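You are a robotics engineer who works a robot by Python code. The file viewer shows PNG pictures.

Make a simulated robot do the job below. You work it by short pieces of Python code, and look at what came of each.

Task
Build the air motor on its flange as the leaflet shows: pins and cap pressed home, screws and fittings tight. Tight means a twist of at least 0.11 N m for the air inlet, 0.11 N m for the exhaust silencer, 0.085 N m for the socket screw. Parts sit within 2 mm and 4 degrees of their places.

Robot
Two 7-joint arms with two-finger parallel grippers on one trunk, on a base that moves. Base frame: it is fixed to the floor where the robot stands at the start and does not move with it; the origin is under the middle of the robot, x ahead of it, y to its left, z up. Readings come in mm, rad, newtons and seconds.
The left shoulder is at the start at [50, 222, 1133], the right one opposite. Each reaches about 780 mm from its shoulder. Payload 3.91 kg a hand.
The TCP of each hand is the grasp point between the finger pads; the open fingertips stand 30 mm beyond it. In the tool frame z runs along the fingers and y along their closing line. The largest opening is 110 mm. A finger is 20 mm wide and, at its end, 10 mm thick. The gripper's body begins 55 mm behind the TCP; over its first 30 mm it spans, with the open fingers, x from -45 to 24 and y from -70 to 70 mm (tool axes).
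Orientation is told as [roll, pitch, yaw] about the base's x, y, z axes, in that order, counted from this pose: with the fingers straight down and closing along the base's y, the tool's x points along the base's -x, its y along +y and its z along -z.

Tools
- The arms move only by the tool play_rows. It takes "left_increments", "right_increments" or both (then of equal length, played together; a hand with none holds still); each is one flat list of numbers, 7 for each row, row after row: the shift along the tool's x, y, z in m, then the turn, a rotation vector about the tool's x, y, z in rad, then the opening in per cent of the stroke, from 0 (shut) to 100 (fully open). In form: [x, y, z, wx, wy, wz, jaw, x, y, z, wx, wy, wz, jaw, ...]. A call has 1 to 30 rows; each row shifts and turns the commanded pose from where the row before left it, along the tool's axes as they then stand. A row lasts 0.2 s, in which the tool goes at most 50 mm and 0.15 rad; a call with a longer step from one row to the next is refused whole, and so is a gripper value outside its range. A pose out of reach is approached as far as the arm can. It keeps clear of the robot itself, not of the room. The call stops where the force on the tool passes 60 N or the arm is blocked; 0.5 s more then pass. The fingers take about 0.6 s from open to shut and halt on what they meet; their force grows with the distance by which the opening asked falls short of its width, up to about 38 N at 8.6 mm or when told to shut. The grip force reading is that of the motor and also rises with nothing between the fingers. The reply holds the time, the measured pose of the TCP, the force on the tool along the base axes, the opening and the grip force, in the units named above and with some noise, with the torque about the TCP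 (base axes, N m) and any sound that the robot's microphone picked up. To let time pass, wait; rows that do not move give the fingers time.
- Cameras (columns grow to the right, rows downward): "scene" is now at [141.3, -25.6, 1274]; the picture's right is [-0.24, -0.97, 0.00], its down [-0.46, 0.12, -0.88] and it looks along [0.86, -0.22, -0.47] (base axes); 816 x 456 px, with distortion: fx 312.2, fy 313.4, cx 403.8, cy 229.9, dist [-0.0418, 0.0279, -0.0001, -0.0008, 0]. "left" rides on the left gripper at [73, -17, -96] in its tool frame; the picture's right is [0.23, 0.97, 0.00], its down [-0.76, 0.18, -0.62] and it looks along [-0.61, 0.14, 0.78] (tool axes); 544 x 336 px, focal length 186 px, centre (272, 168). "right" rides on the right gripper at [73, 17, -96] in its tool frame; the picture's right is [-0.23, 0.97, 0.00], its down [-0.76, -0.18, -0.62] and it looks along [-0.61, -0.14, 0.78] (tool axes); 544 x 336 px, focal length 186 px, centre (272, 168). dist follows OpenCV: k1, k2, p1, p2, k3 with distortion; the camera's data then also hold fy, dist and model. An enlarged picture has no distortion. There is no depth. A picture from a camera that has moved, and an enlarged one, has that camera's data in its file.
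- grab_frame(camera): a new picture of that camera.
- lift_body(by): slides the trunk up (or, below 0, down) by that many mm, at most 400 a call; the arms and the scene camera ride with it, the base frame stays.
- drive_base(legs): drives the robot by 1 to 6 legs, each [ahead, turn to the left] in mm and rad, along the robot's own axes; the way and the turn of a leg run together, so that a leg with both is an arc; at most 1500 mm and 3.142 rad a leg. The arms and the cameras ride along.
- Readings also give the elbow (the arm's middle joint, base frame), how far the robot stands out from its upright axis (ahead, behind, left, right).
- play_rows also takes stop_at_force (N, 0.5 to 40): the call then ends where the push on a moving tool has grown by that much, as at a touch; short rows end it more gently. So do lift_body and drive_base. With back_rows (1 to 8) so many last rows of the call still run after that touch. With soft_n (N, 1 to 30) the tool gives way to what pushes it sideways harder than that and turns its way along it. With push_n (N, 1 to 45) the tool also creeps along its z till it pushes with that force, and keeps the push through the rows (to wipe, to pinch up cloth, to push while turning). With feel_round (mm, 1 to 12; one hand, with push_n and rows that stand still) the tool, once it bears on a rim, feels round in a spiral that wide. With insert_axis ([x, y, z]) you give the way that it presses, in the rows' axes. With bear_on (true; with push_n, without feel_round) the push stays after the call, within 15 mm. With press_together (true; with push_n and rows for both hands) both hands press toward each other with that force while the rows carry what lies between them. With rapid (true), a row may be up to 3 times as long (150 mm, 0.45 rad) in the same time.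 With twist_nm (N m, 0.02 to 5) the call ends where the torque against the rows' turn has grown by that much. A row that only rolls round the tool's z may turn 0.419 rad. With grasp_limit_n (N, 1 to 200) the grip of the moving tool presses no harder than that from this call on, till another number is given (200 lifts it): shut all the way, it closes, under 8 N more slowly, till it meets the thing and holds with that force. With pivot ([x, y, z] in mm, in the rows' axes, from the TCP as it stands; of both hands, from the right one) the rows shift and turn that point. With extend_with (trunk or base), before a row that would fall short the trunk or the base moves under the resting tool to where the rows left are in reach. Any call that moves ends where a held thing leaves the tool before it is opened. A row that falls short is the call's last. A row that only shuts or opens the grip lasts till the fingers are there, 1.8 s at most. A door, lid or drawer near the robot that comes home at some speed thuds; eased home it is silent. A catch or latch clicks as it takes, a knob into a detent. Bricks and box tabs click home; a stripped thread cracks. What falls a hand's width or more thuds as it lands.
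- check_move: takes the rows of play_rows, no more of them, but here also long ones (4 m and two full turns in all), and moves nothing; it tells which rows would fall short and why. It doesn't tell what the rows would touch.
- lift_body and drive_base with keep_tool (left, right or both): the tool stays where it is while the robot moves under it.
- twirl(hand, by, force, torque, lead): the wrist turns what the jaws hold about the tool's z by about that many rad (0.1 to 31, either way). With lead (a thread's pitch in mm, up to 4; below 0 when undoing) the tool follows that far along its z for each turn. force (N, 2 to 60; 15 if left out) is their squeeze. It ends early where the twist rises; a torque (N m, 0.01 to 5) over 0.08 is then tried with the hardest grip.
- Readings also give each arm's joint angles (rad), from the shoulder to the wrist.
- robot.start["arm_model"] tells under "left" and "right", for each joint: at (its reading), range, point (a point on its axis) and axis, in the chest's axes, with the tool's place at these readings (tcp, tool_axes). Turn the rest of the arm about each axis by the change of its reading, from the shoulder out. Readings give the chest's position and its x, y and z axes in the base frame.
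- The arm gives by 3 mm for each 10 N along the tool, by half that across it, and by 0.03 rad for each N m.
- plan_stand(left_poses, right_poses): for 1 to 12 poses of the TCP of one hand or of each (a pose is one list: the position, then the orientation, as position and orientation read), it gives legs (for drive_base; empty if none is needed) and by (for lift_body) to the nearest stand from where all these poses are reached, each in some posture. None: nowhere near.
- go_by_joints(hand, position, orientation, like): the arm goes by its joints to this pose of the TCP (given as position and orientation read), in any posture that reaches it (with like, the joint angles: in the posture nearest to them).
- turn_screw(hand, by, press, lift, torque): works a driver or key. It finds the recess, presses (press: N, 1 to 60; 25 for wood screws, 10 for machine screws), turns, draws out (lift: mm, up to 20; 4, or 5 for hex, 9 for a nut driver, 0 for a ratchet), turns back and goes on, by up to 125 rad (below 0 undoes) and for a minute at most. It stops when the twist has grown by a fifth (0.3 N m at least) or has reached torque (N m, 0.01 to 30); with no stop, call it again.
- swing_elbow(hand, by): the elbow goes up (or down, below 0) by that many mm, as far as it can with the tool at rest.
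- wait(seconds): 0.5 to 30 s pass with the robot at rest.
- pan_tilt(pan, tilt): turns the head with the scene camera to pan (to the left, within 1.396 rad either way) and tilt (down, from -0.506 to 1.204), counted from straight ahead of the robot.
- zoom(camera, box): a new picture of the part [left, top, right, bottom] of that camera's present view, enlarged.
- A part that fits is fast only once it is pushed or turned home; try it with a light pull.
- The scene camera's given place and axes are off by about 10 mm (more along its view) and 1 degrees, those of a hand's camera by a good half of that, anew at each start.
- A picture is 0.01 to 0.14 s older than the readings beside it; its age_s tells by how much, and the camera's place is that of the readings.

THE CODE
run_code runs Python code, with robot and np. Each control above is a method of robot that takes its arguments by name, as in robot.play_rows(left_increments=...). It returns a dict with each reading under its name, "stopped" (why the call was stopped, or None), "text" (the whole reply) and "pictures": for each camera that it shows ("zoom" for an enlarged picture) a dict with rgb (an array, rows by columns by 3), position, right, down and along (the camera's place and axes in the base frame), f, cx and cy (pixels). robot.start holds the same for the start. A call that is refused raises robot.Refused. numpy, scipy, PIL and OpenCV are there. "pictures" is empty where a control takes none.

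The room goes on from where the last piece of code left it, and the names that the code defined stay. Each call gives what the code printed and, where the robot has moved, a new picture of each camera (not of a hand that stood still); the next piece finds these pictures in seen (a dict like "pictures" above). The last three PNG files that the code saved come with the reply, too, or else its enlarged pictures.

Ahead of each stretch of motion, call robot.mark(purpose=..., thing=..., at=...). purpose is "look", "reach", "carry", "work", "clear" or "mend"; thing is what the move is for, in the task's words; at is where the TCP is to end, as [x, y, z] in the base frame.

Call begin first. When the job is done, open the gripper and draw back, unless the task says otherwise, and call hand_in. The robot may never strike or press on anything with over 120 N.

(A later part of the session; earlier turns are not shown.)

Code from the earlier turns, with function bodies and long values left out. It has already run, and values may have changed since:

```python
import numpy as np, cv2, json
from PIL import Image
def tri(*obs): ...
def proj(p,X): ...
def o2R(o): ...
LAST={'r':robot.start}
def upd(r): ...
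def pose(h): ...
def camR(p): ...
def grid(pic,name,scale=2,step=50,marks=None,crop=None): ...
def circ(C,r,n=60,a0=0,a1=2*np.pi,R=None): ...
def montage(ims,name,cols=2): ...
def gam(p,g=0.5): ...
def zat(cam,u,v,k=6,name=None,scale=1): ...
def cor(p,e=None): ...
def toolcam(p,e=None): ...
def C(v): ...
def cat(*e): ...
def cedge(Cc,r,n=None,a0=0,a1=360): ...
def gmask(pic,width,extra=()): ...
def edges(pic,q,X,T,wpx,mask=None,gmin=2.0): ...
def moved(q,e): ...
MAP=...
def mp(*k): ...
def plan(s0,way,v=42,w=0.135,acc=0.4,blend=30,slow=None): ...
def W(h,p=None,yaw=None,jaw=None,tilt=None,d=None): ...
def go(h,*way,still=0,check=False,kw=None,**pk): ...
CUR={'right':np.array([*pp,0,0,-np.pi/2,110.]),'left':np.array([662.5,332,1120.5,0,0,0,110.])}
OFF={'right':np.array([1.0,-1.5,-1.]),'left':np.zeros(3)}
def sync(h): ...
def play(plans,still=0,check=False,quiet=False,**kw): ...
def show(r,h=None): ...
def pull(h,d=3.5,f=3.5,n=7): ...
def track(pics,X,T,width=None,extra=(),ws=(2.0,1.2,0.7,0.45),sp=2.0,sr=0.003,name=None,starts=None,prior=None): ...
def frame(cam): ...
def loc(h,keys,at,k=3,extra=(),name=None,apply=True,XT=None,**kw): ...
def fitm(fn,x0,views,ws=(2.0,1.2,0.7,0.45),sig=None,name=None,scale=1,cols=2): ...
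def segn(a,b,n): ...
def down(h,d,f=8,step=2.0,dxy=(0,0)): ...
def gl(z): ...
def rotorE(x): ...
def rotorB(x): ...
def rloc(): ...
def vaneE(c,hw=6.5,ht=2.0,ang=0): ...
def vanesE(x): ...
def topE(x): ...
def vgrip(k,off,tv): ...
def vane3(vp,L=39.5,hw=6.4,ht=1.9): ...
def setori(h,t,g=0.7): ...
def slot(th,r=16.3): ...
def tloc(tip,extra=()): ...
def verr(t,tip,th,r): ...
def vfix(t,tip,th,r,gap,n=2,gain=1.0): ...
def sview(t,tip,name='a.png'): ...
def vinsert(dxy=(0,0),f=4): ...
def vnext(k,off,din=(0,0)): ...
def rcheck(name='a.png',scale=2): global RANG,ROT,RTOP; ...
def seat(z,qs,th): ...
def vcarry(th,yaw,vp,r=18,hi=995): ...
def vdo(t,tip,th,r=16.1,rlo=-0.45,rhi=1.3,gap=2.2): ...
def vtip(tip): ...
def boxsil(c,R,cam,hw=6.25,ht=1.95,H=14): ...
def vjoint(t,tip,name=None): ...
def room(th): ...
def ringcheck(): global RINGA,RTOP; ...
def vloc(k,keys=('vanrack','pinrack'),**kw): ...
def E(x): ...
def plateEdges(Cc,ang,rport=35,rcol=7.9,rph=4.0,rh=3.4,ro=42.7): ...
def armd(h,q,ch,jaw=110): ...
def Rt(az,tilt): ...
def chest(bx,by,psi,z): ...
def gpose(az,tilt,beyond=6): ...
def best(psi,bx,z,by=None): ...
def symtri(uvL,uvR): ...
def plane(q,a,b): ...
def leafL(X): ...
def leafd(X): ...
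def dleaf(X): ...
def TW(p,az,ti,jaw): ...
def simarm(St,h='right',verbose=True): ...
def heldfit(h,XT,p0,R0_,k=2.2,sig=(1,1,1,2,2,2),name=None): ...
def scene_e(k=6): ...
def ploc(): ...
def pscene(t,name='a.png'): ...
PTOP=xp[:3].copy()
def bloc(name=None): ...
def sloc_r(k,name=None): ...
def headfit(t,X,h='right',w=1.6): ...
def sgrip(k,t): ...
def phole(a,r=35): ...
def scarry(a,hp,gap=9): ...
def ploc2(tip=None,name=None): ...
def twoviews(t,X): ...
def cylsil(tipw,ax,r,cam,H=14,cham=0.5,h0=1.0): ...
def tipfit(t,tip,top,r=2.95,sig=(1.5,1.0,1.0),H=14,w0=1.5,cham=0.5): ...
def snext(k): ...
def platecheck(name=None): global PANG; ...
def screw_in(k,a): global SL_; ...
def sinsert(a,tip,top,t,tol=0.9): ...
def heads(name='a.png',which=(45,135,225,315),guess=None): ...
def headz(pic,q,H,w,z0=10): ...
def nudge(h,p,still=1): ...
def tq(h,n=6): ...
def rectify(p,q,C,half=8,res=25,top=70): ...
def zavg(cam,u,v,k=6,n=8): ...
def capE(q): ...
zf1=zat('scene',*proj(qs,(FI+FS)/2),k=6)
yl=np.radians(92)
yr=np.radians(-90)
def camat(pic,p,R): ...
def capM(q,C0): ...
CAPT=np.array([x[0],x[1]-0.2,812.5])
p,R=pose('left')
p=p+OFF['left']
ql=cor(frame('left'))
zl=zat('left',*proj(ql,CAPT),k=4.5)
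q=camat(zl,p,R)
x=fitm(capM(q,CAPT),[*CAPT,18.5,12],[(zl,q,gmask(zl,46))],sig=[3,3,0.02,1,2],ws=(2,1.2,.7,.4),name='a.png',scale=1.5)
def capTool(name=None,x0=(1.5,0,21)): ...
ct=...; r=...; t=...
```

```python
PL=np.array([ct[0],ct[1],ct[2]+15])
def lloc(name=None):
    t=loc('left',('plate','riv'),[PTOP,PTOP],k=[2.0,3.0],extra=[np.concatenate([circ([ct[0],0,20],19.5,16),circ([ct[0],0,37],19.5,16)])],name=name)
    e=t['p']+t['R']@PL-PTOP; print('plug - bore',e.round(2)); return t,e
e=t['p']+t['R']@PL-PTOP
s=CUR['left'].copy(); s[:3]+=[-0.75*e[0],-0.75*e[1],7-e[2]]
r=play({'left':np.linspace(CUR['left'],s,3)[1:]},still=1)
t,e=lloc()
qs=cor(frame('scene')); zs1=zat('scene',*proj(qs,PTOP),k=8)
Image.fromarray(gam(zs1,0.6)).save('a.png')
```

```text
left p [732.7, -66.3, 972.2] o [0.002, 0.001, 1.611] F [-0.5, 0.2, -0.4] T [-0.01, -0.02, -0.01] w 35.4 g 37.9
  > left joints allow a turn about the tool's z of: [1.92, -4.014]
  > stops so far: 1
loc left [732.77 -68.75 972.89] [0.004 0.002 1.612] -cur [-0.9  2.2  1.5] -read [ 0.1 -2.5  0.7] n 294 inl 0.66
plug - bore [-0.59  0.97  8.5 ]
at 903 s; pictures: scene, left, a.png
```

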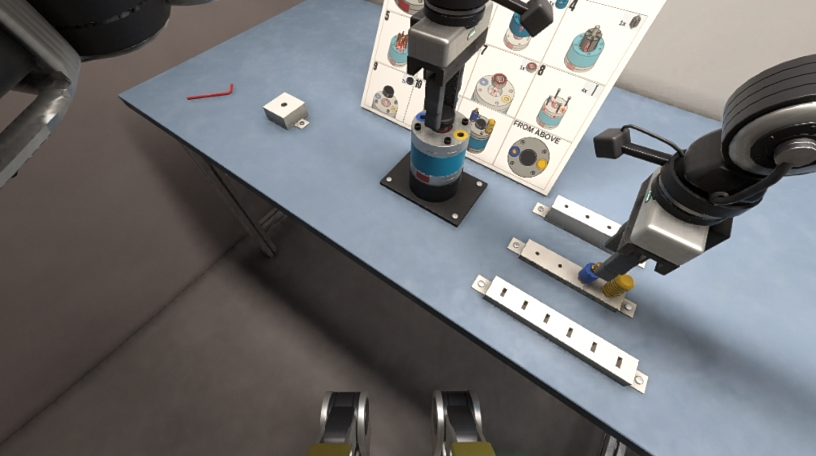

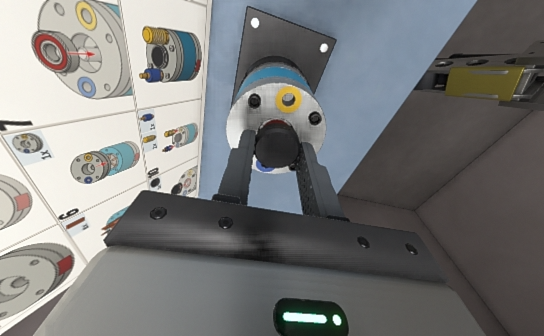

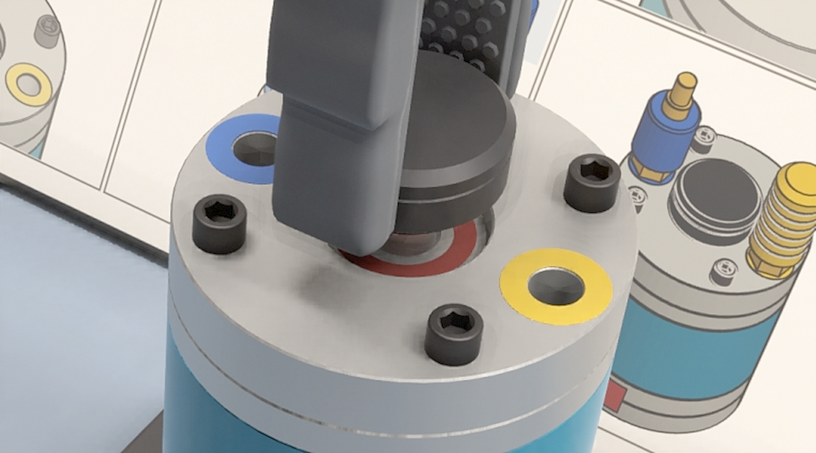

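```python
r=down('left',12,f=6,step=1.5,dxy=(0.3,-0.4))
t,e=lloc()
qs=cor(frame('scene')); zs1=zat('scene',*proj(qs,PTOP),k=8)
Image.fromarray(gam(zs1,0.6)).save('a.png')
```

```text
left p [733.1, -65.6, 964.6] o [0.003, 0.001, 1.609] F [-1.8, -0.9, 4.8] T [-0.02, 0.04, -0.01] w 35.4 g 38.3
  > left joints allow a turn about the tool's z of: [1.92, -4.014]
  > stops so far: 1
went down 7.6
loc left [733.57 -69.37 962.94] [0.003 0.002 1.61 ] -cur [ 0.5 -0.2  2. ] -read [ 0.5 -3.8 -1.7] n 303 inl 0.61
plug - bore [ 0.22  0.33 -1.45]
at 905 s; pictures: scene, left, a.png
```

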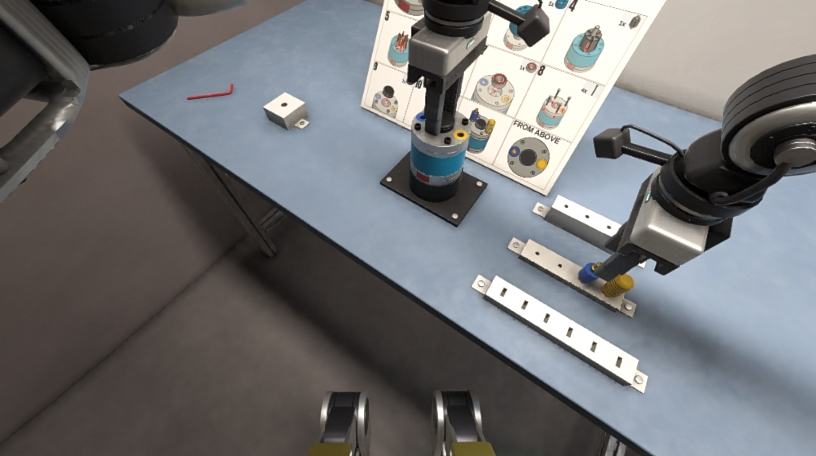

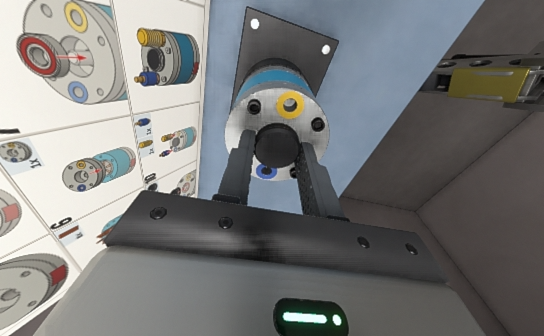

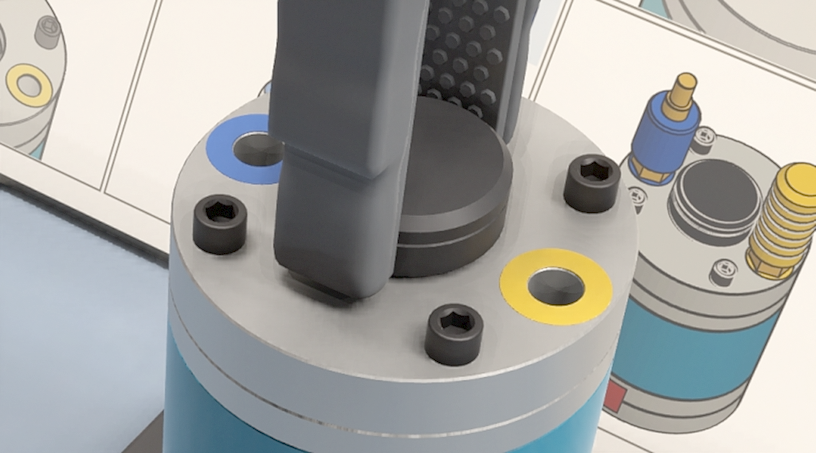

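```python
robot.mark(purpose='work',thing='cap',at=[733.3,-69.8,961.3])
r=upd(robot.play_rows(left_increments=[0,0,0,0,0,0,0]*10,push_n=24)); show(r,'left'); sync('left')
t,e=lloc()
ct2=capTool(None,ct[:3])
qs=cor(frame('scene')); zs1=zat('scene',*proj(qs,PTOP),k=8)
Image.fromarray(gam(zs1,0.6)).save('a.png')
```

```text
left p [732.4, -67.5, 961.5] o [-0.003, 0.0, 1.614] F [-3.3, -0.3, 21.9] T [0.01, 0.11, 0.07] w 35.4 g 37.8
  > left joints allow a turn about the tool's z of: [1.92, -4.014]
  > heard: snap
  > stops so far: 1
loc left [733.15 -69.71 960.13] [-0.004  0.     1.613] -cur [-0.4 -1.  -0.1] -read [ 0.8 -2.2 -1.4] n 313 inl 0.58
plug - bore [ 0.06  0.09 -4.26]
fit [ 1.22  0.12 19.71 11.78] n 96 inl 1.0
at 907 s; pictures: scene, a.png
```

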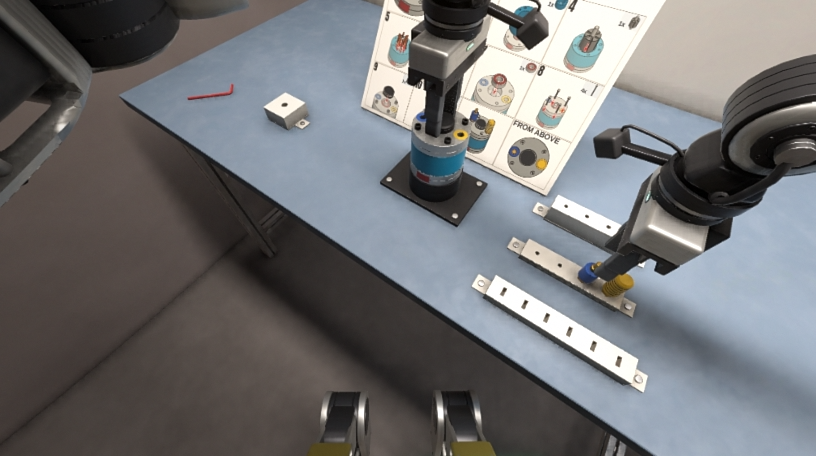

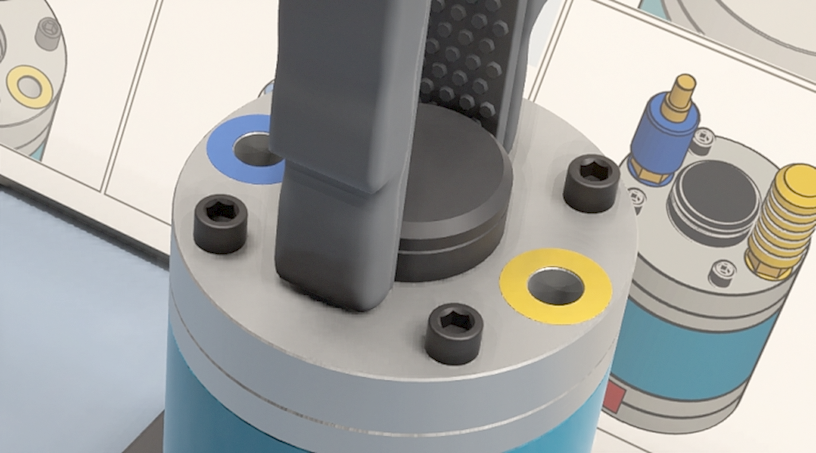

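```python
r=upd(robot.wait(seconds=0.5)); F0=r['left_mean force']; print(F0, r['left_position'])
d0=max(0,F0[2])*0.3
if d0>1:
    s=CUR['left'].copy(); s[2]+=d0*0.9
    r=play({'left':np.linspace(CUR['left'],s,3)[1:]},still=2); print(r.get('left_mean force'))
r=pull('left',3.0,4.0,6); print(r.get('left_mean force'))
t,e=lloc(); ct3=capTool(None,ct2[:3]); print('cap top over plate',t['p'][2]-ct3[2]-PTOP[2])
qs=cor(frame('scene')); zs1=zat('scene',*proj(qs,PTOP),k=8)
Image.fromarray(gam(zs1,0.6)).save('a.png')
```

```text
[-4.16, 0.25, 22.3] [732.4, -67.5, 961.5]
left p [732.4, -67.5, 961.5] o [0.0, 0.002, 1.603] F [-3.5, -0.6, 12.9] T [-0.01, 0.1, 0.07] w 35.4 g 38.2
  > left joints allow a turn about the tool's z of: [1.92, -4.014]
  > stops so far: 1
[-3.1, 0.39, 13.45]
left p [732.4, -67.4, 961.5] o [0.0, 0.001, 1.604] F [-3.6, -2.9, 5.6] T [-0.05, 0.05, 0.03] w 35.4 g 37.7
  > left joints allow a turn about the tool's z of: [1.92, -4.014]
  > stops so far: 1
[-3.17, -2.85, 5.82]
loc left [733.29 -69.72 960.24] [0.001 0.002 1.603] -cur [ 0.1 -0.  -8.9] -read [ 0.9 -2.3 -1.3] n 317 inl 0.58
plug - bore [ 0.02 -0.02 -4.15]
fit [ 1.42  0.06 19.4  11.6 ] n 98 inl 1.0
cap top over plate 12.329510618371273
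at 910 s; pictures: scene, a.png
```

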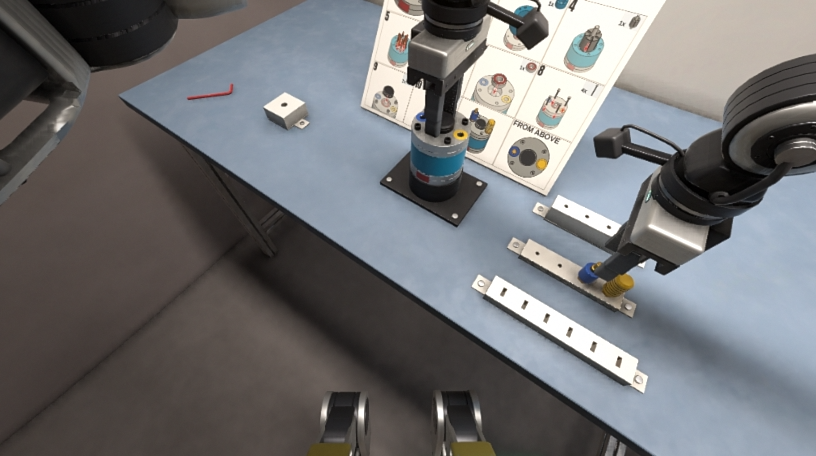

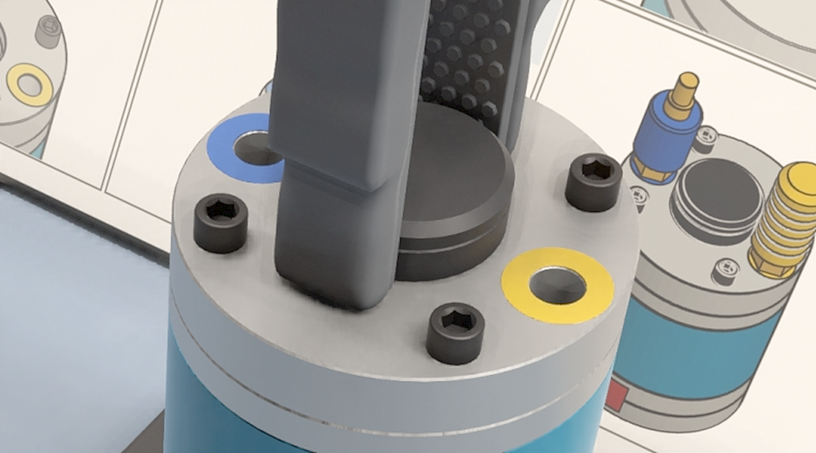

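```python
r=pull('left',4.5,3.5,8); print(r.get('left_mean force'))
t,e=lloc(); ct3=capTool(None,ct2[:3]); print('cap top over plate',t['p'][2]-ct3[2]-PTOP[2])
qs=cor(frame('scene')); zs1=zat('scene',*proj(qs,PTOP),k=8)
Image.fromarray(gam(zs1,0.6)).save('a.png')
```

```text
left p [732.4, -67.5, 961.5] o [0.0, 0.002, 1.605] F [-1.0, -1.1, 0.3] T [-0.02, -0.04, -0.03] w 35.4 g 37.7
  > left joints allow a turn about the tool's z of: [1.92, -4.014]
  > stops so far: 1
  > stopped in row 9 (left hand): the force on the tool changed by as much as was asked; the commanded pose now lies on the row's line, as far along as the tool got
None
loc left [733.24 -69.75 960.24] [-0.     0.001  1.604] -cur [-0.4 -1.1  0. ] -read [ 0.8 -2.3 -1.3] n 316 inl 0.59
plug - bore [ 0.   -0.02 -4.15]
fit [ 1.44  0.05 19.37 11.58] n 97 inl 1.0
cap top over plate 12.358347213621755
at 913 s; pictures: scene, a.png
```

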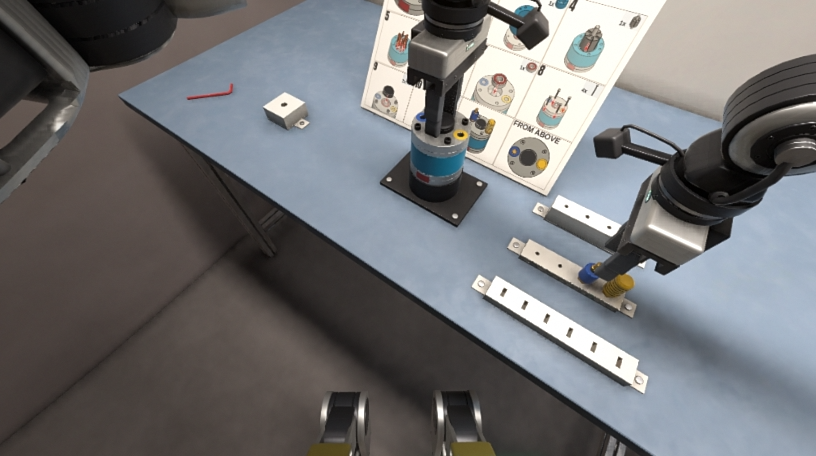

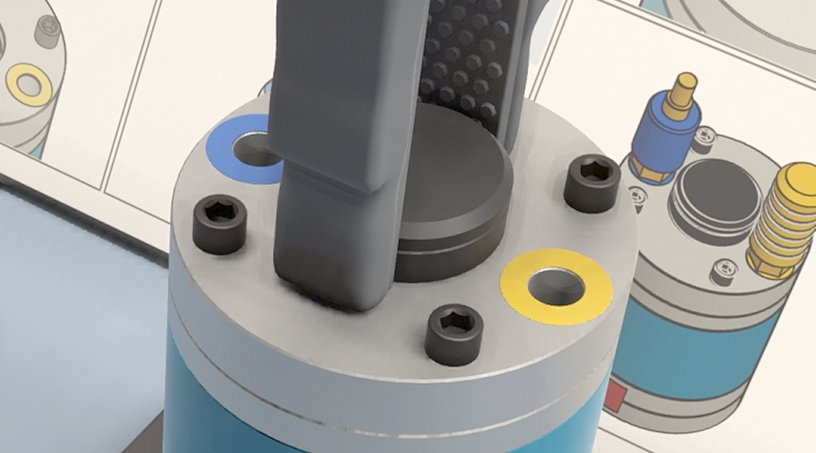

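```python
tr=loc('right',('pinrack','scrrack','vanrack'),[[703,-330,809],[795,-350,830],[613,-350,815]],k=[2.2,2.5,2.5],name='b.png')
qr=moved(cor(frame('right')),tr['e']); zi=zat('right',*proj(qr,[703,-365,835]),k=3.6); qzi=moved(cor(zi),tr['e'])
qs=cor(frame('scene')); zsr=zat('scene',*proj(qs,[703,-335,809]),k=4.5); tsr=track([zsr],*mp('pinrack'),sr=0.001,sp=3,ws=(3,2,1.2,.7,.45)); print(tsr['e'],tsr['inl'])
tso=track([zf1],*mp('pinrack'),sr=0.001,sp=3,ws=(3,2,1.2,.7,.45)); print(tso['e'],tso['inl']); qf1=tso['q'][0]
montage([grid(zi,None,2,step=25),grid(zf1,None,1.4,step=50)],'a.png')
```

```text
loc right [ 704.77 -352.05  897.99] [-0.001  0.002 -1.569] -cur [ 1.8 -2.5  1. ] -read [ 1.5 -2.  -1.4] n 562 inl 0.73
[-1.502 -1.308 -0.515 -0.    -0.     0.   ] 0.8913043478260869
[-1.89  -0.751  0.354 -0.     0.     0.   ] 0.8888888888888888
at 913 s; pictures: b.png
```

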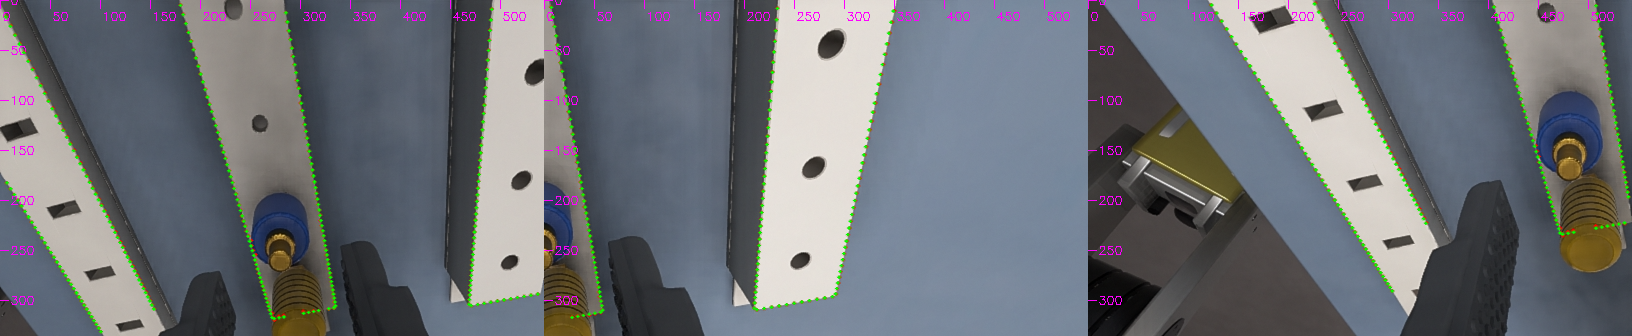

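```python
montage([grid(zi,None,2,step=25,crop=[150,20,400,330]),grid(zf1,None,1.6,step=50,crop=[200,60,680,380])],'c.png')
```

```text
at 913 s; pictures: c.png
```

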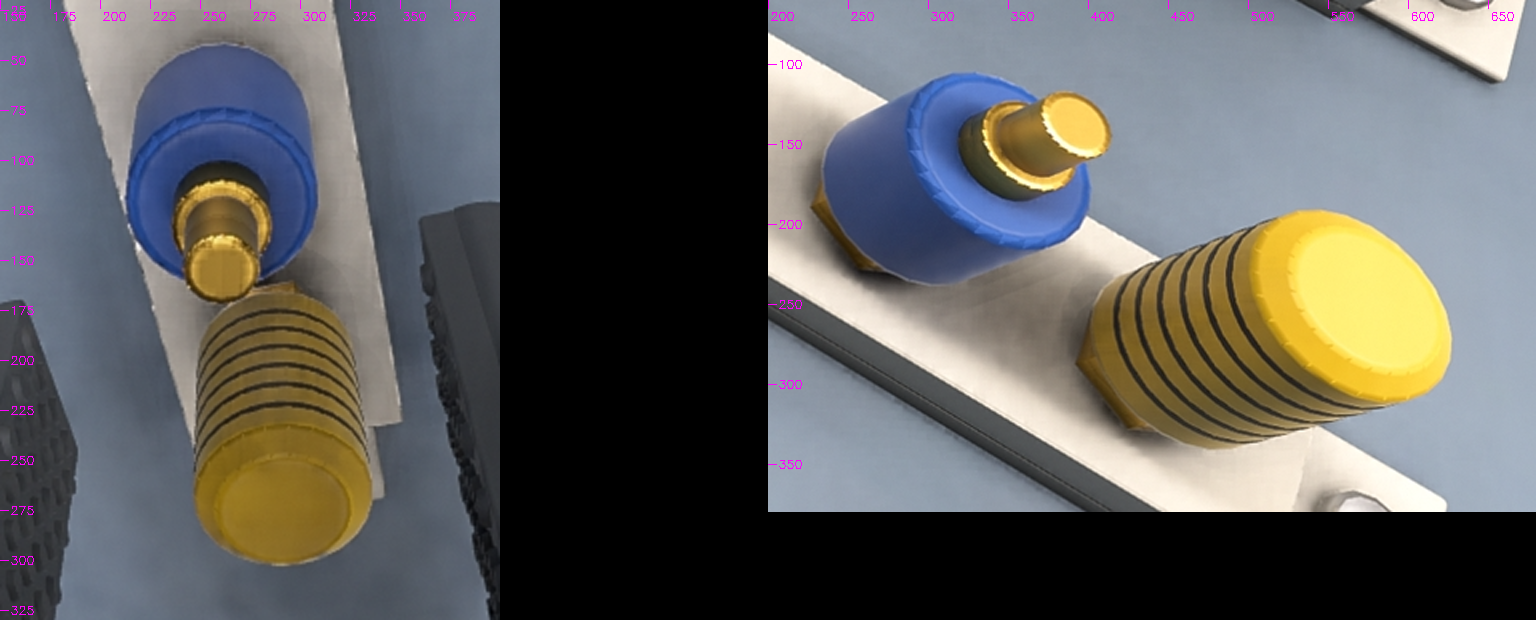

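```python
A1,e1=tri((qzi,261,154.5),(qf1,392,137)); A2,e2=tri((qzi,291,274),(qf1,573,244)); print(A1,e1,A2,e2)
def fitmv(fn,x0,views,ws=(1.5,1.0,0.6,0.4),sig=None,name=None,scale=1.5):
    """like fitm, with a model that depends on the view"""
    x0=np.array(x0,float); x=x0.copy(); sig=np.array(sig,float); n_=len(x)
    for w in ws:
        M=[]
        for p,q,m in views:
            X,T=fn(x,q); sc=p['f']/np.median((X-q['position'])@q['along']); m_=(p,q,sc)+edges(p,q,X,T,max(2,w*sc),m)
            if len(m_[3]): M.append(m_)
        f=lambda x: np.concatenate([np.sum((np.atleast_2d(proj(q,fn(x,q)[0][i]))-uv)*n,1)/sc for p,q,sc,i,uv,n in M])
        for it in range(5):
            r0=f(x); J=np.stack([(f(x+np.eye(n_)[k]*0.01)-r0)/0.01 for k in range(n_)],1)
            wt=1/(1+(r0/max(0.1,w*0.3))**2)/0.35**2; Pw=np.diag(1/sig**2)
            x=x-np.linalg.solve(J.T@(J*wt[:,None])+Pw,J.T@(wt*r0)+Pw@(x-x0))
    res=f(x); print('fit',x.round(2),'n',len(res),'inl',round(float((np.abs(res)<0.2).mean()),2))
    if name: montage([grid(p,None,scale if p['cam']!='scene' else 1,step=0,marks=[(uv,(255,0,0)),np.atleast_2d(proj(q,fn(x,q)[0][i]))]) for p,q,sc,i,uv,n in M],name,cols=len(M))
    return x
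def azi(q,C): d=q['position']-np.array(C); return np.degrees(np.arctan2(d[1],d[0]))
def sides(q,Ca,Cb,r,n=14):
    out=[]; a=np.array(Cb)-Ca; a=a/np.linalg.norm(a); d=q['position']-Ca; d=d-a*(d@a); L=np.linalg.norm(d); d/=L; e=np.cross(a,d); c=r/L
    for s in (-1,1):
        o=r*(c*d+s*np.sqrt(1-c*c)*e); out.append(segn(Ca+o,Cb+o,n))
    return cat(*out)
def axp(x,h): return np.array([x[0]+x[3]*h/50,x[1]+x[4]*h/50,x[2]+h])
def inletM(x,q):   # x: base xyz, lean per 50 mm (x,y), R, sleeve bottom, sleeve top, nipple top, nipple r
    a=azi(q,x[:3]); R=x[5]
    return cat(sides(q,axp(x,x[6]+1),axp(x,x[7]-1),R),cedge(axp(x,x[6]),R,24,a-60,a+60),cedge(axp(x,x[7]),R,24,a-80,a+80),cedge(axp(x,x[7]),R,10,a+95,a+135),cedge(axp(x,x[7]),R,10,a-135,a-95),cedge(axp(x,x[8]),x[9],20,a+90,a+270),sides(q,axp(x,x[8]-6),axp(x,x[8]),x[9],4))
def silM(x,q):
    a=azi(q,x[:3]); R=x[5]
    return cat(sides(q,axp(x,x[6]+1),axp(x,x[7]-1),R,24),cedge(axp(x,x[6]),R,20,a-65,a+65),cedge(axp(x,x[7]),R,24,a-80,a+80),cedge(axp(x,x[7]),R,12,a+95,a+140),cedge(axp(x,x[7]),R,12,a-140,a-95),cedge(axp(x,x[8]),x[9],30,a-120,a+120))
xi=fitmv(inletM,[A1[0],A1[1],809.2,0,0,11,9,29,A1[2]-809.5,3.8],[(zi,qzi,None),(zf1,qf1,None)],sig=[2,2,.01,1.5,1.5,1,3,3,2,1],name='a.png')
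xs=fitmv(silM,[A2[0]-0.5,A2[1],809.2,0,0,11,7,38,A2[2]-809.2,8.5],[(zi,qzi,None),(zf1,qf1,None)],sig=[2,2,.01,1.5,1.5,1,3,3,2,1],name='b.png')
```

```text
[ 703.601 -349.845  855.513] [0.22, 0.22] [ 703.472 -385.259  854.177] [0.04, 0.04]
fit [ 703.38 -349.98  809.2     0.17    0.41   11.38    8.22   29.47   45.55    4.13] n 248 inl 0.7
fit [ 703.26 -385.78  809.2    -0.06   -0.36   11.34    8.16   37.39   43.88    8.52] n 275 inl 0.56
at 913 s; pictures: a.png, b.png
```

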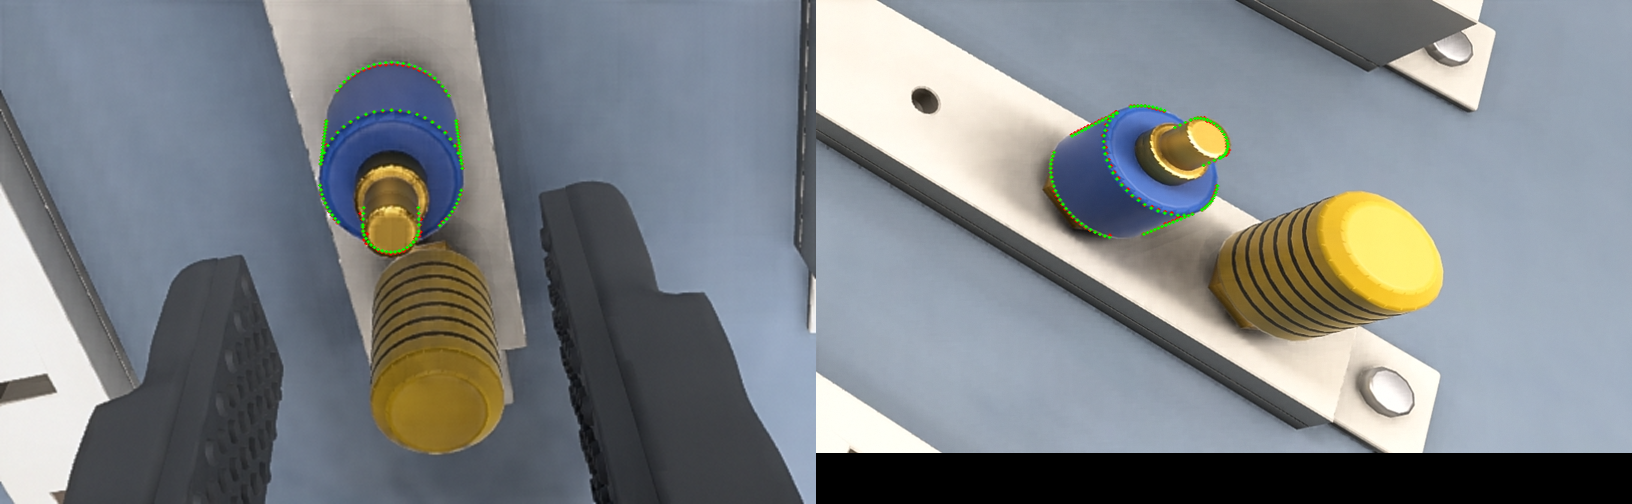

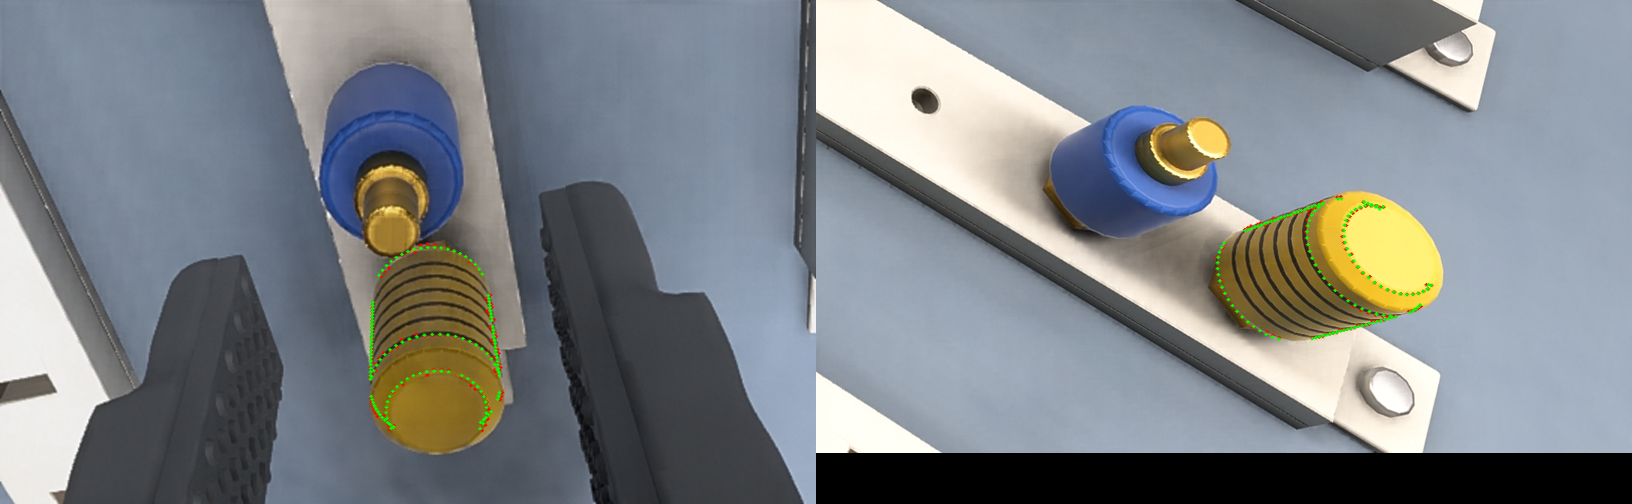

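```python
FI=np.array([703.4,-349.8,809.2]); FS=np.array([703.3,-385.6,809.2])
setori('right',tr); sync('left'); CUR['left'][6]=35.5
robot.mark(purpose='clear',thing='cap',at=[530.,150.,1030.])
r=upd(robot.play_rows(left_increments=[0,0,0,0,0,0,42])); CUR['left'][6]=46.2
s0=CUR['left']
SL=plan(s0,[W('left',[s0[0],s0[1],1005],jaw=47),W('left',[530,150,1030],jaw=60,yaw=np.radians(100))],blend=[20,0],v=40)
SR=plan(CUR['right'],[W('right',[FI[0]+0.2,FI[1]-0.3,855.4],jaw=34,yaw=yr)],v=9)
print(len(SL),len(SR)); print(SL[:,:3].round())
robot.mark(purpose='reach',thing='air inlet',at=[float(FI[0]),float(FI[1]),855.4])
r=play({'left':SL,'right':SR},still=1)
tr=loc('right',('pinrack','scrrack','vanrack'),[[703,-330,809],[795,-350,830],[613,-350,815]],k=[2.0,2.2,2.2],extra=[np.concatenate([circ([0,0,0],13,12),circ([0,0,46],13,12)]),np.concatenate([circ([-36,0,0],13,12),circ([-36,0,46],13,12)])])
print(tr['p']-FI)
qs=cor(frame('scene')); zs1=zat('scene',*proj(qs,PTOP),k=8)
montage([gam(zs1,0.7),tr['pics'][0]['rgb']],'a.png')
```

```text
11 8
[[ 734.  -69.  968.]
 [ 733.  -68.  992.]
 [ 712.  -46. 1008.]
 [ 685.  -17. 1011.]
 [ 658.   12. 1014.]
 [ 631.   41. 1018.]
 [ 604.   70. 1021.]
 [ 577.   99. 1024.]
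 [ 552.  127. 1027.]
 [ 535.  144. 1029.]
 [ 530.  150. 1030.]]
left p [528.9, 151.4, 1030.5] o [-0.001, -0.004, 1.742] F [-0.4, -0.5, -0.5] T [0.0, 0.03, -0.01] w 59.5 g 0.1
  > left joints allow a turn about the tool's z of: [1.745, -4.189]
  > right joints allow a turn about the tool's z of: [2.793, -3.142]
  > stops so far: 1
right p [701.0, -347.6, 857.1] o [-0.003, 0.0, -1.571] F [-0.3, 0.2, 0.3] T [0.01, -0.02, 0.01] w 34.2 g 0.0
  > left joints allow a turn about the tool's z of: [1.745, -4.189]
  > right joints allow a turn about the tool's z of: [2.793, -3.142]
  > stops so far: 1
loc right [ 702.61 -349.86  854.98] [-0.003  0.001 -1.57 ] -cur [-1.   0.2 -0.4] -read [ 1.6 -2.3 -2.1] n 378 inl 0.69
[-0.79  -0.061 45.777]
at 916 s; pictures: scene, right, left, a.png
```

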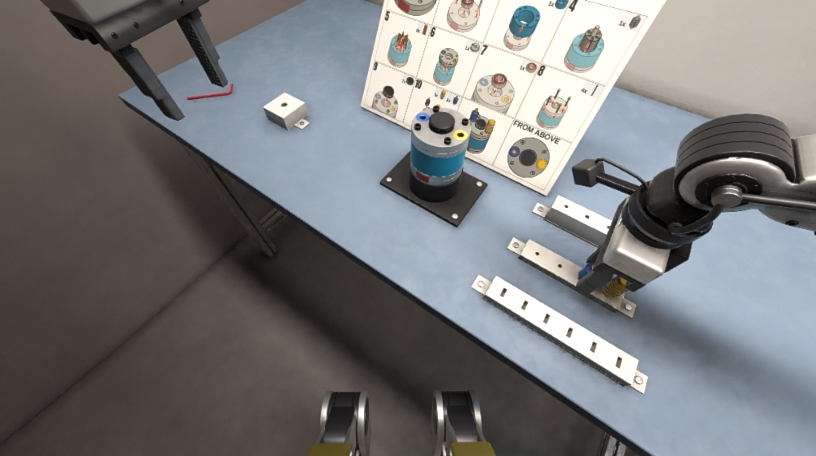

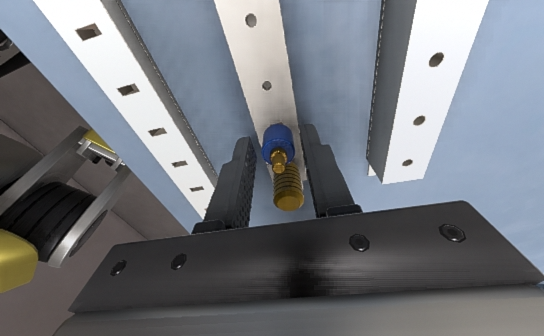

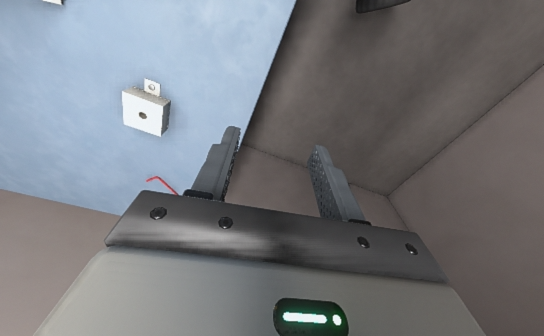

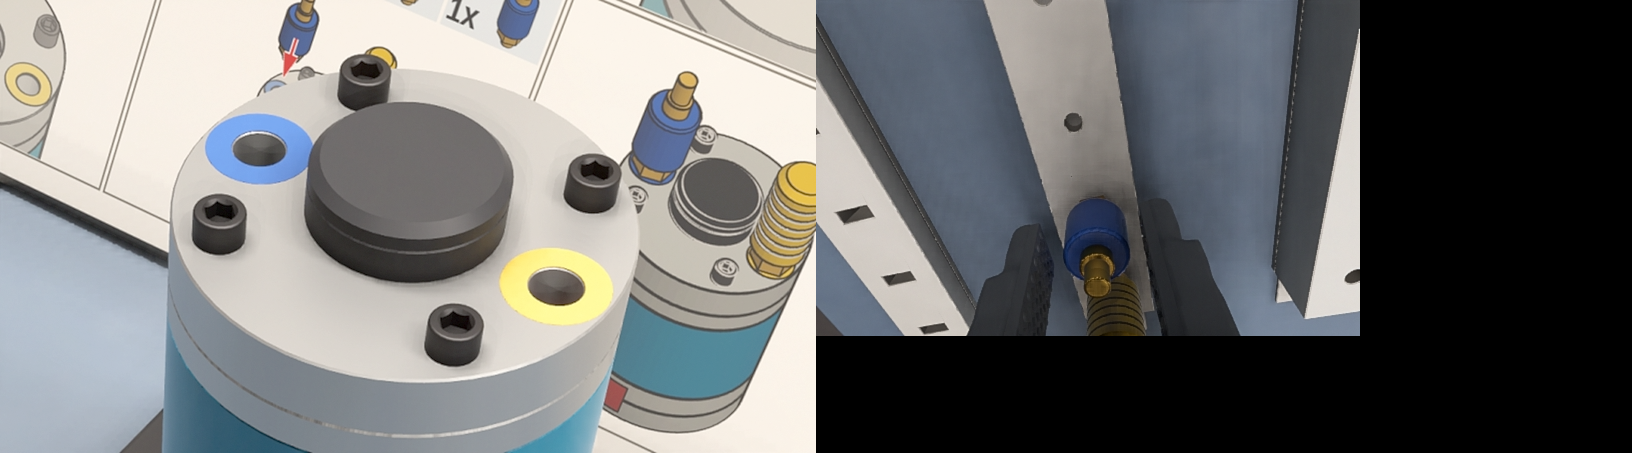

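```python
r=upd(robot.play_rows(right_increments=[0,0,0,0,0,0,0],grasp_limit_n=30)); show(r,'right'); CUR['right'][6]=0
HB=phole(90,32); HY=phole(270,32); print(HB,HY)
if 18<r['right_width']<24:
    s0=CUR['right']; yp=np.radians(-80)
    robot.mark(purpose='carry',thing='air inlet',at=[float(HB[0]),float(HB[1]),980.])
    way=[W('right',[s0[0]+0.5,s0[1],900],yaw=yr),W('right',[715,-230,1020],yaw=yp-0.08),W('right',[HB[0],HB[1]-1,1020],yaw=yp),W('right',[HB[0],HB[1],997],yaw=yp)]
    St=plan(s0,way,blend=[22,50,14,0],v=38,acc=0.3); print(St[:,:3].round(1))
    r=play({'right':St},still=1)
    qs=cor(frame('scene')); zs1=zat('scene',*proj(qs,HB+[0,0,25]),k=7)
    qr=cor(frame('right')); zr=zat('right',*proj(qr,HB+[0,0,20]),k=3)
    montage([gam(zs1,0.7),gam(zr,0.7)],'a.png')
```

```text
right p [701.1, -347.5, 857.5] o [-0.003, 0.0, -1.571] F [-0.9, -0.4, 2.3] T [-0.02, 0.0, -0.01] w 21.5 g 28.6
  > right joints allow a turn about the tool's z of: [2.793, -3.142]
  > stops so far: 1
[733.505 -39.175 928.514] [ 732.894 -103.172  928.514]
[[ 702.7 -349.9  860.2]
 [ 702.8 -349.9  875.7]
 [ 703.6 -344.9  900.9]
 [ 705.8 -322.5  927.4]
 [ 708.4 -296.9  953. ]
 [ 710.9 -271.4  978.6]
 [ 713.6 -243.9 1002. ]
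 [ 716.8 -211.  1016.3]
 [ 720.3 -175.2 1020. ]
 [ 723.9 -139.1 1020. ]
 [ 727.4 -103.  1020. ]
 [ 730.8  -68.2 1020. ]
 [ 733.2  -43.1 1016.8]
 [ 733.5  -39.4 1002.2]
 [ 733.5  -39.2  997. ]]
right p [734.6, -35.9, 999.3] o [-0.001, 0.0, -1.398] F [-0.7, -0.3, 0.1] T [0.02, 0.02, 0.01] w 21.4 g 28.2
  > right joints allow a turn about the tool's z of: [2.967, -2.793]
  > stops so far: 1
at 920 s; pictures: scene, right, a.png
```

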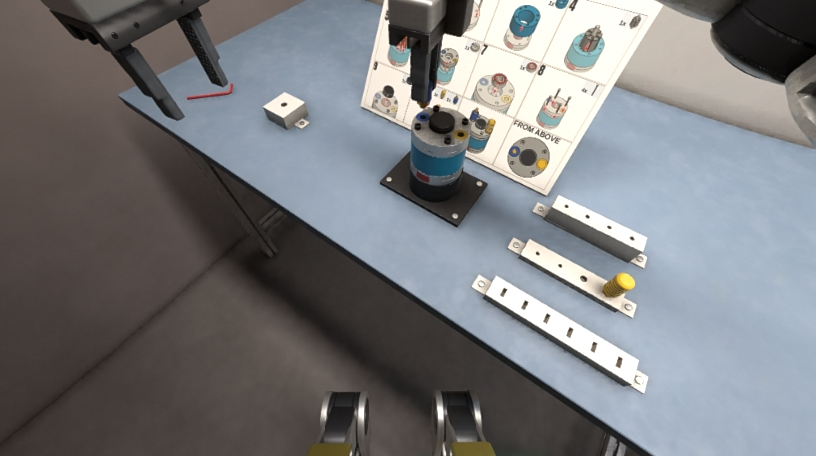

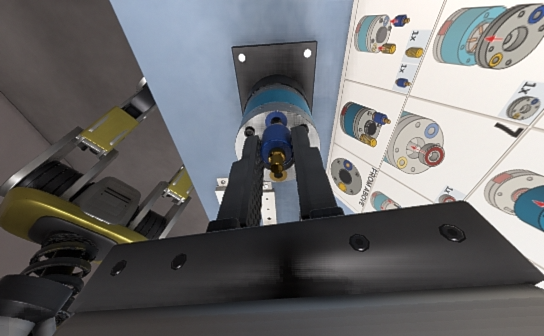

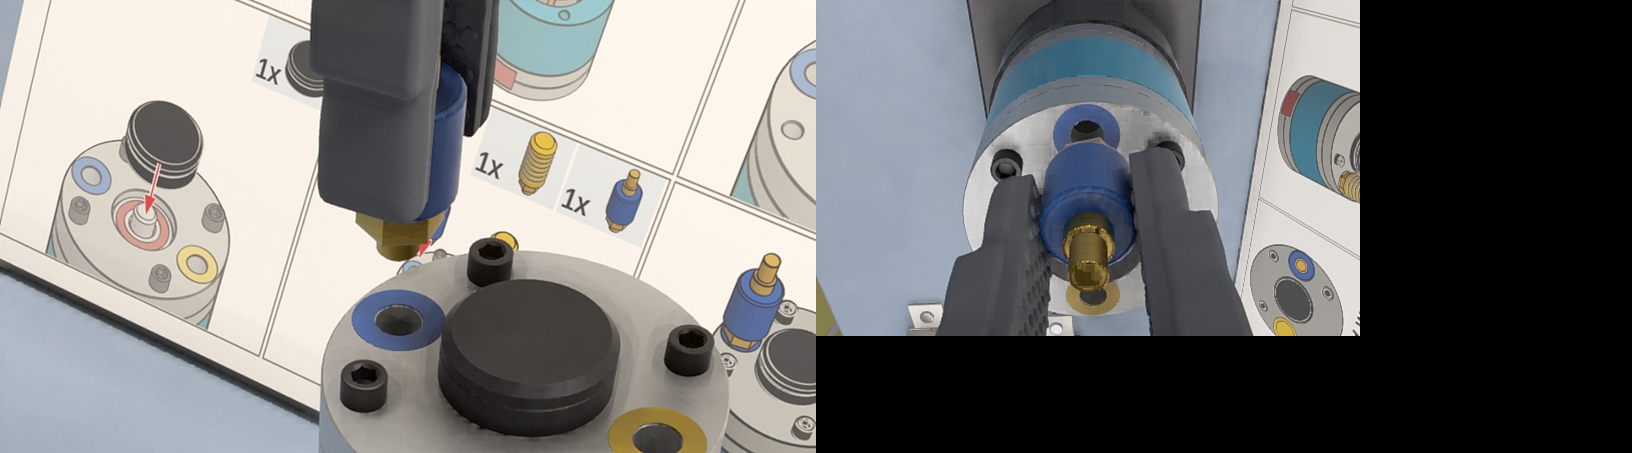

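```python
X,T=mp('plate'); rr=np.hypot(*(X[:,:2]-PTOP[:2]).T)
ds=np.min([np.hypot(*(X[:,:2]-phole(a)[:2]).T) for a in (45,135,225,315)],0)
k=(rr>19)&(ds>5.5)
print(type(MAP['plate']))
MAP['plate2']=(X[k],T[k])
def fmask(top=-1): return [np.concatenate([circ([0,0,top],13,12),circ([0,0,47],13,12),circ([0,0,56],6,12)])]
def rloc(name=None,held=True):
    return loc('right',('plate2','riv'),[PTOP-[0,0,10],PTOP],k=[1.8,3.2],extra=fmask(),name=name)
t=rloc('b.png')
qs=cor(frame('scene')); zs0=zat('scene',*proj(qs,PTOP-[0,0,0]),k=6); ts=track([zs0],*mp('plate2'),sr=0.0005,sp=3,ws=(3,2,1.2,.7,.45)); print(ts['e'],ts['inl'])
qz=ts['q'][0]
B=t['p']+t['R']@[0,0,45.8]
Image.fromarray(grid(gam(zs0,0.6),None,3,step=20,crop=[220,0,440,220],marks=[proj(qz,circ(B,4.5,16)),(proj(qz,circ(B-[0,0,8],4.5,16)),(255,0,0)),(proj(qz,circ(B+[0,0,8.2],11.3,24)),(255,255,0))])).save('a.png')
```

```text
<class 'tuple'>
loc right [733.87 -36.85 997.97] [-0.    -0.002 -1.399] -cur [0.4 2.3 1. ] -read [-0.7 -1.  -1.3] n 126 inl 0.85
[-1.479 -1.208 -0.962 -0.    -0.    -0.   ] 0.593939393939394
at 920 s; pictures: b.png, a.png
```

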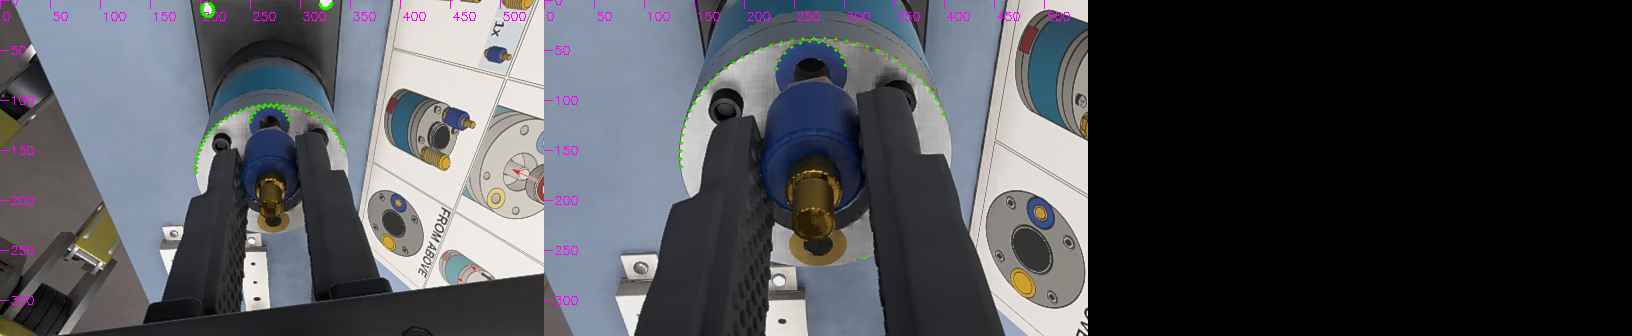

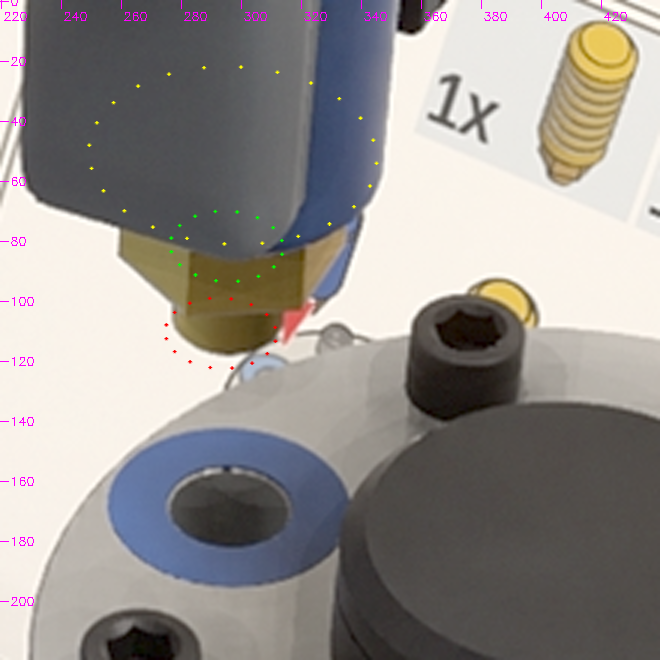

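```python
def heldM(kind,L=6.7,rs=4.4):
    def fn(x,q):
        a=azi(q,x[:3])
        if q['cam']=='scene':
            return cat(cedge(axp(x,-x[5]),x[6],24,a-85,a+85),sides(q,axp(x,-x[5]+0.3),axp(x,-x[5]+2.0),x[6],4))
        if kind=='inlet': return inletM(np.array([*x[:5],11.33,8.22,29.47,45.55,4.13]),q)
        y=np.array([*x[:5],11.33,8.16,41.5,44.5,8.5]); R=11.33
        return cat(sides(q,axp(y,20),axp(y,41),R,24),cedge(axp(y,8.16),R,20,a-50,a+50),cedge(axp(y,y[7]),R,30,a+95,a+265))
    return fn
def heldfit2(t,kind,zb=45.8,name=None):
    qr=moved(cor(frame('right')),t['e']); B=t['p']+t['R']@[0,0,zb]
    zr=zat('right',*proj(qr,B+[0,0,25]),k=4.2); qzr=moved(cor(zr),t['e'])
    qs=cor(frame('scene')); zs0=zat('scene',*proj(qs,PTOP+[0,0,8]),k=6); ts=track([zs0],*mp('plate2'),sr=0.0005,sp=3,ws=(3,2,1.2,.7,.45)); qz=ts['q'][0]
    x=fitmv(heldM(kind),[*B,0,0,6.7,4.4],[(zr,qzr,gmask(zr,LAST['r']['right_width']+1)),(zs0,qz,None)],sig=[1.5,1.5,.5,1,1,1,.5],ws=(1.0,.7,.45),name=name)
    tip=axp(x,-x[5]); print('base in tool',(t['R'].T@(x[:3]-t['p'])).round(2),'tip',tip.round(2),'lean deg',np.degrees(x[3:5]/50).round(2))
    return x,tip
x,tip=heldfit2(t,'inlet',name='a.png'); print(tip-HB)
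```

```text
fit [734.   -37.21 951.94  -0.54   0.73   6.43   4.44] n 105 inl 0.88
base in tool [-0.28  0.08 46.03] tip [734.07 -37.31 945.5 ] lean deg [-0.61  0.84]
[ 0.569  1.866 16.987]
at 920 s; pictures: a.png
```

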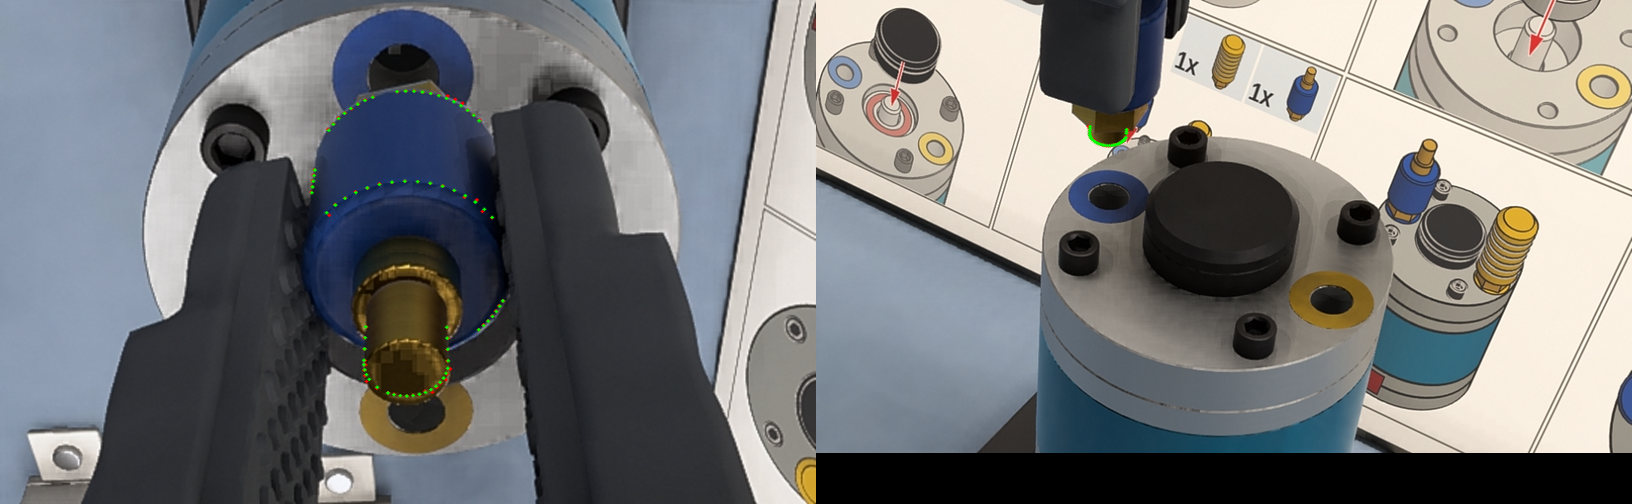

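```python
e=tip-HB
s=CUR['right'].copy(); s[:3]+=[-0.6*e[0],-0.6*e[1],3.5-e[2]]
r=play({'right':plan(CUR['right'],[s],v=7)},still=1)
t=rloc(); x,tip=heldfit2(t,'inlet',zb=46.0,name='a.png'); print(tip-HB)
```

```text
right p [734.3, -37.3, 986.2] o [-0.002, 0.001, -1.398] F [0.2, -0.2, -0.4] T [0.03, 0.01, 0.05] w 21.4 g 29.3
  > right joints allow a turn about the tool's z of: [2.967, -2.793]
  > stops so far: 1
loc right [734.63 -39.53 984.3 ] [-0.003  0.    -1.399] -cur [ 1.1 -1.6 -0.2] -read [ 0.3 -2.2 -1.9] n 133 inl 0.68
fit [734.58 -39.47 938.27  -0.3    0.2    6.08   4.46] n 108 inl 0.71
base in tool [ 0.05  0.11 46.04] tip [734.61 -39.49 932.19] lean deg [-0.35  0.23]
[ 1.107 -0.319  3.679]
at 922 s; pictures: scene, right, a.png
```

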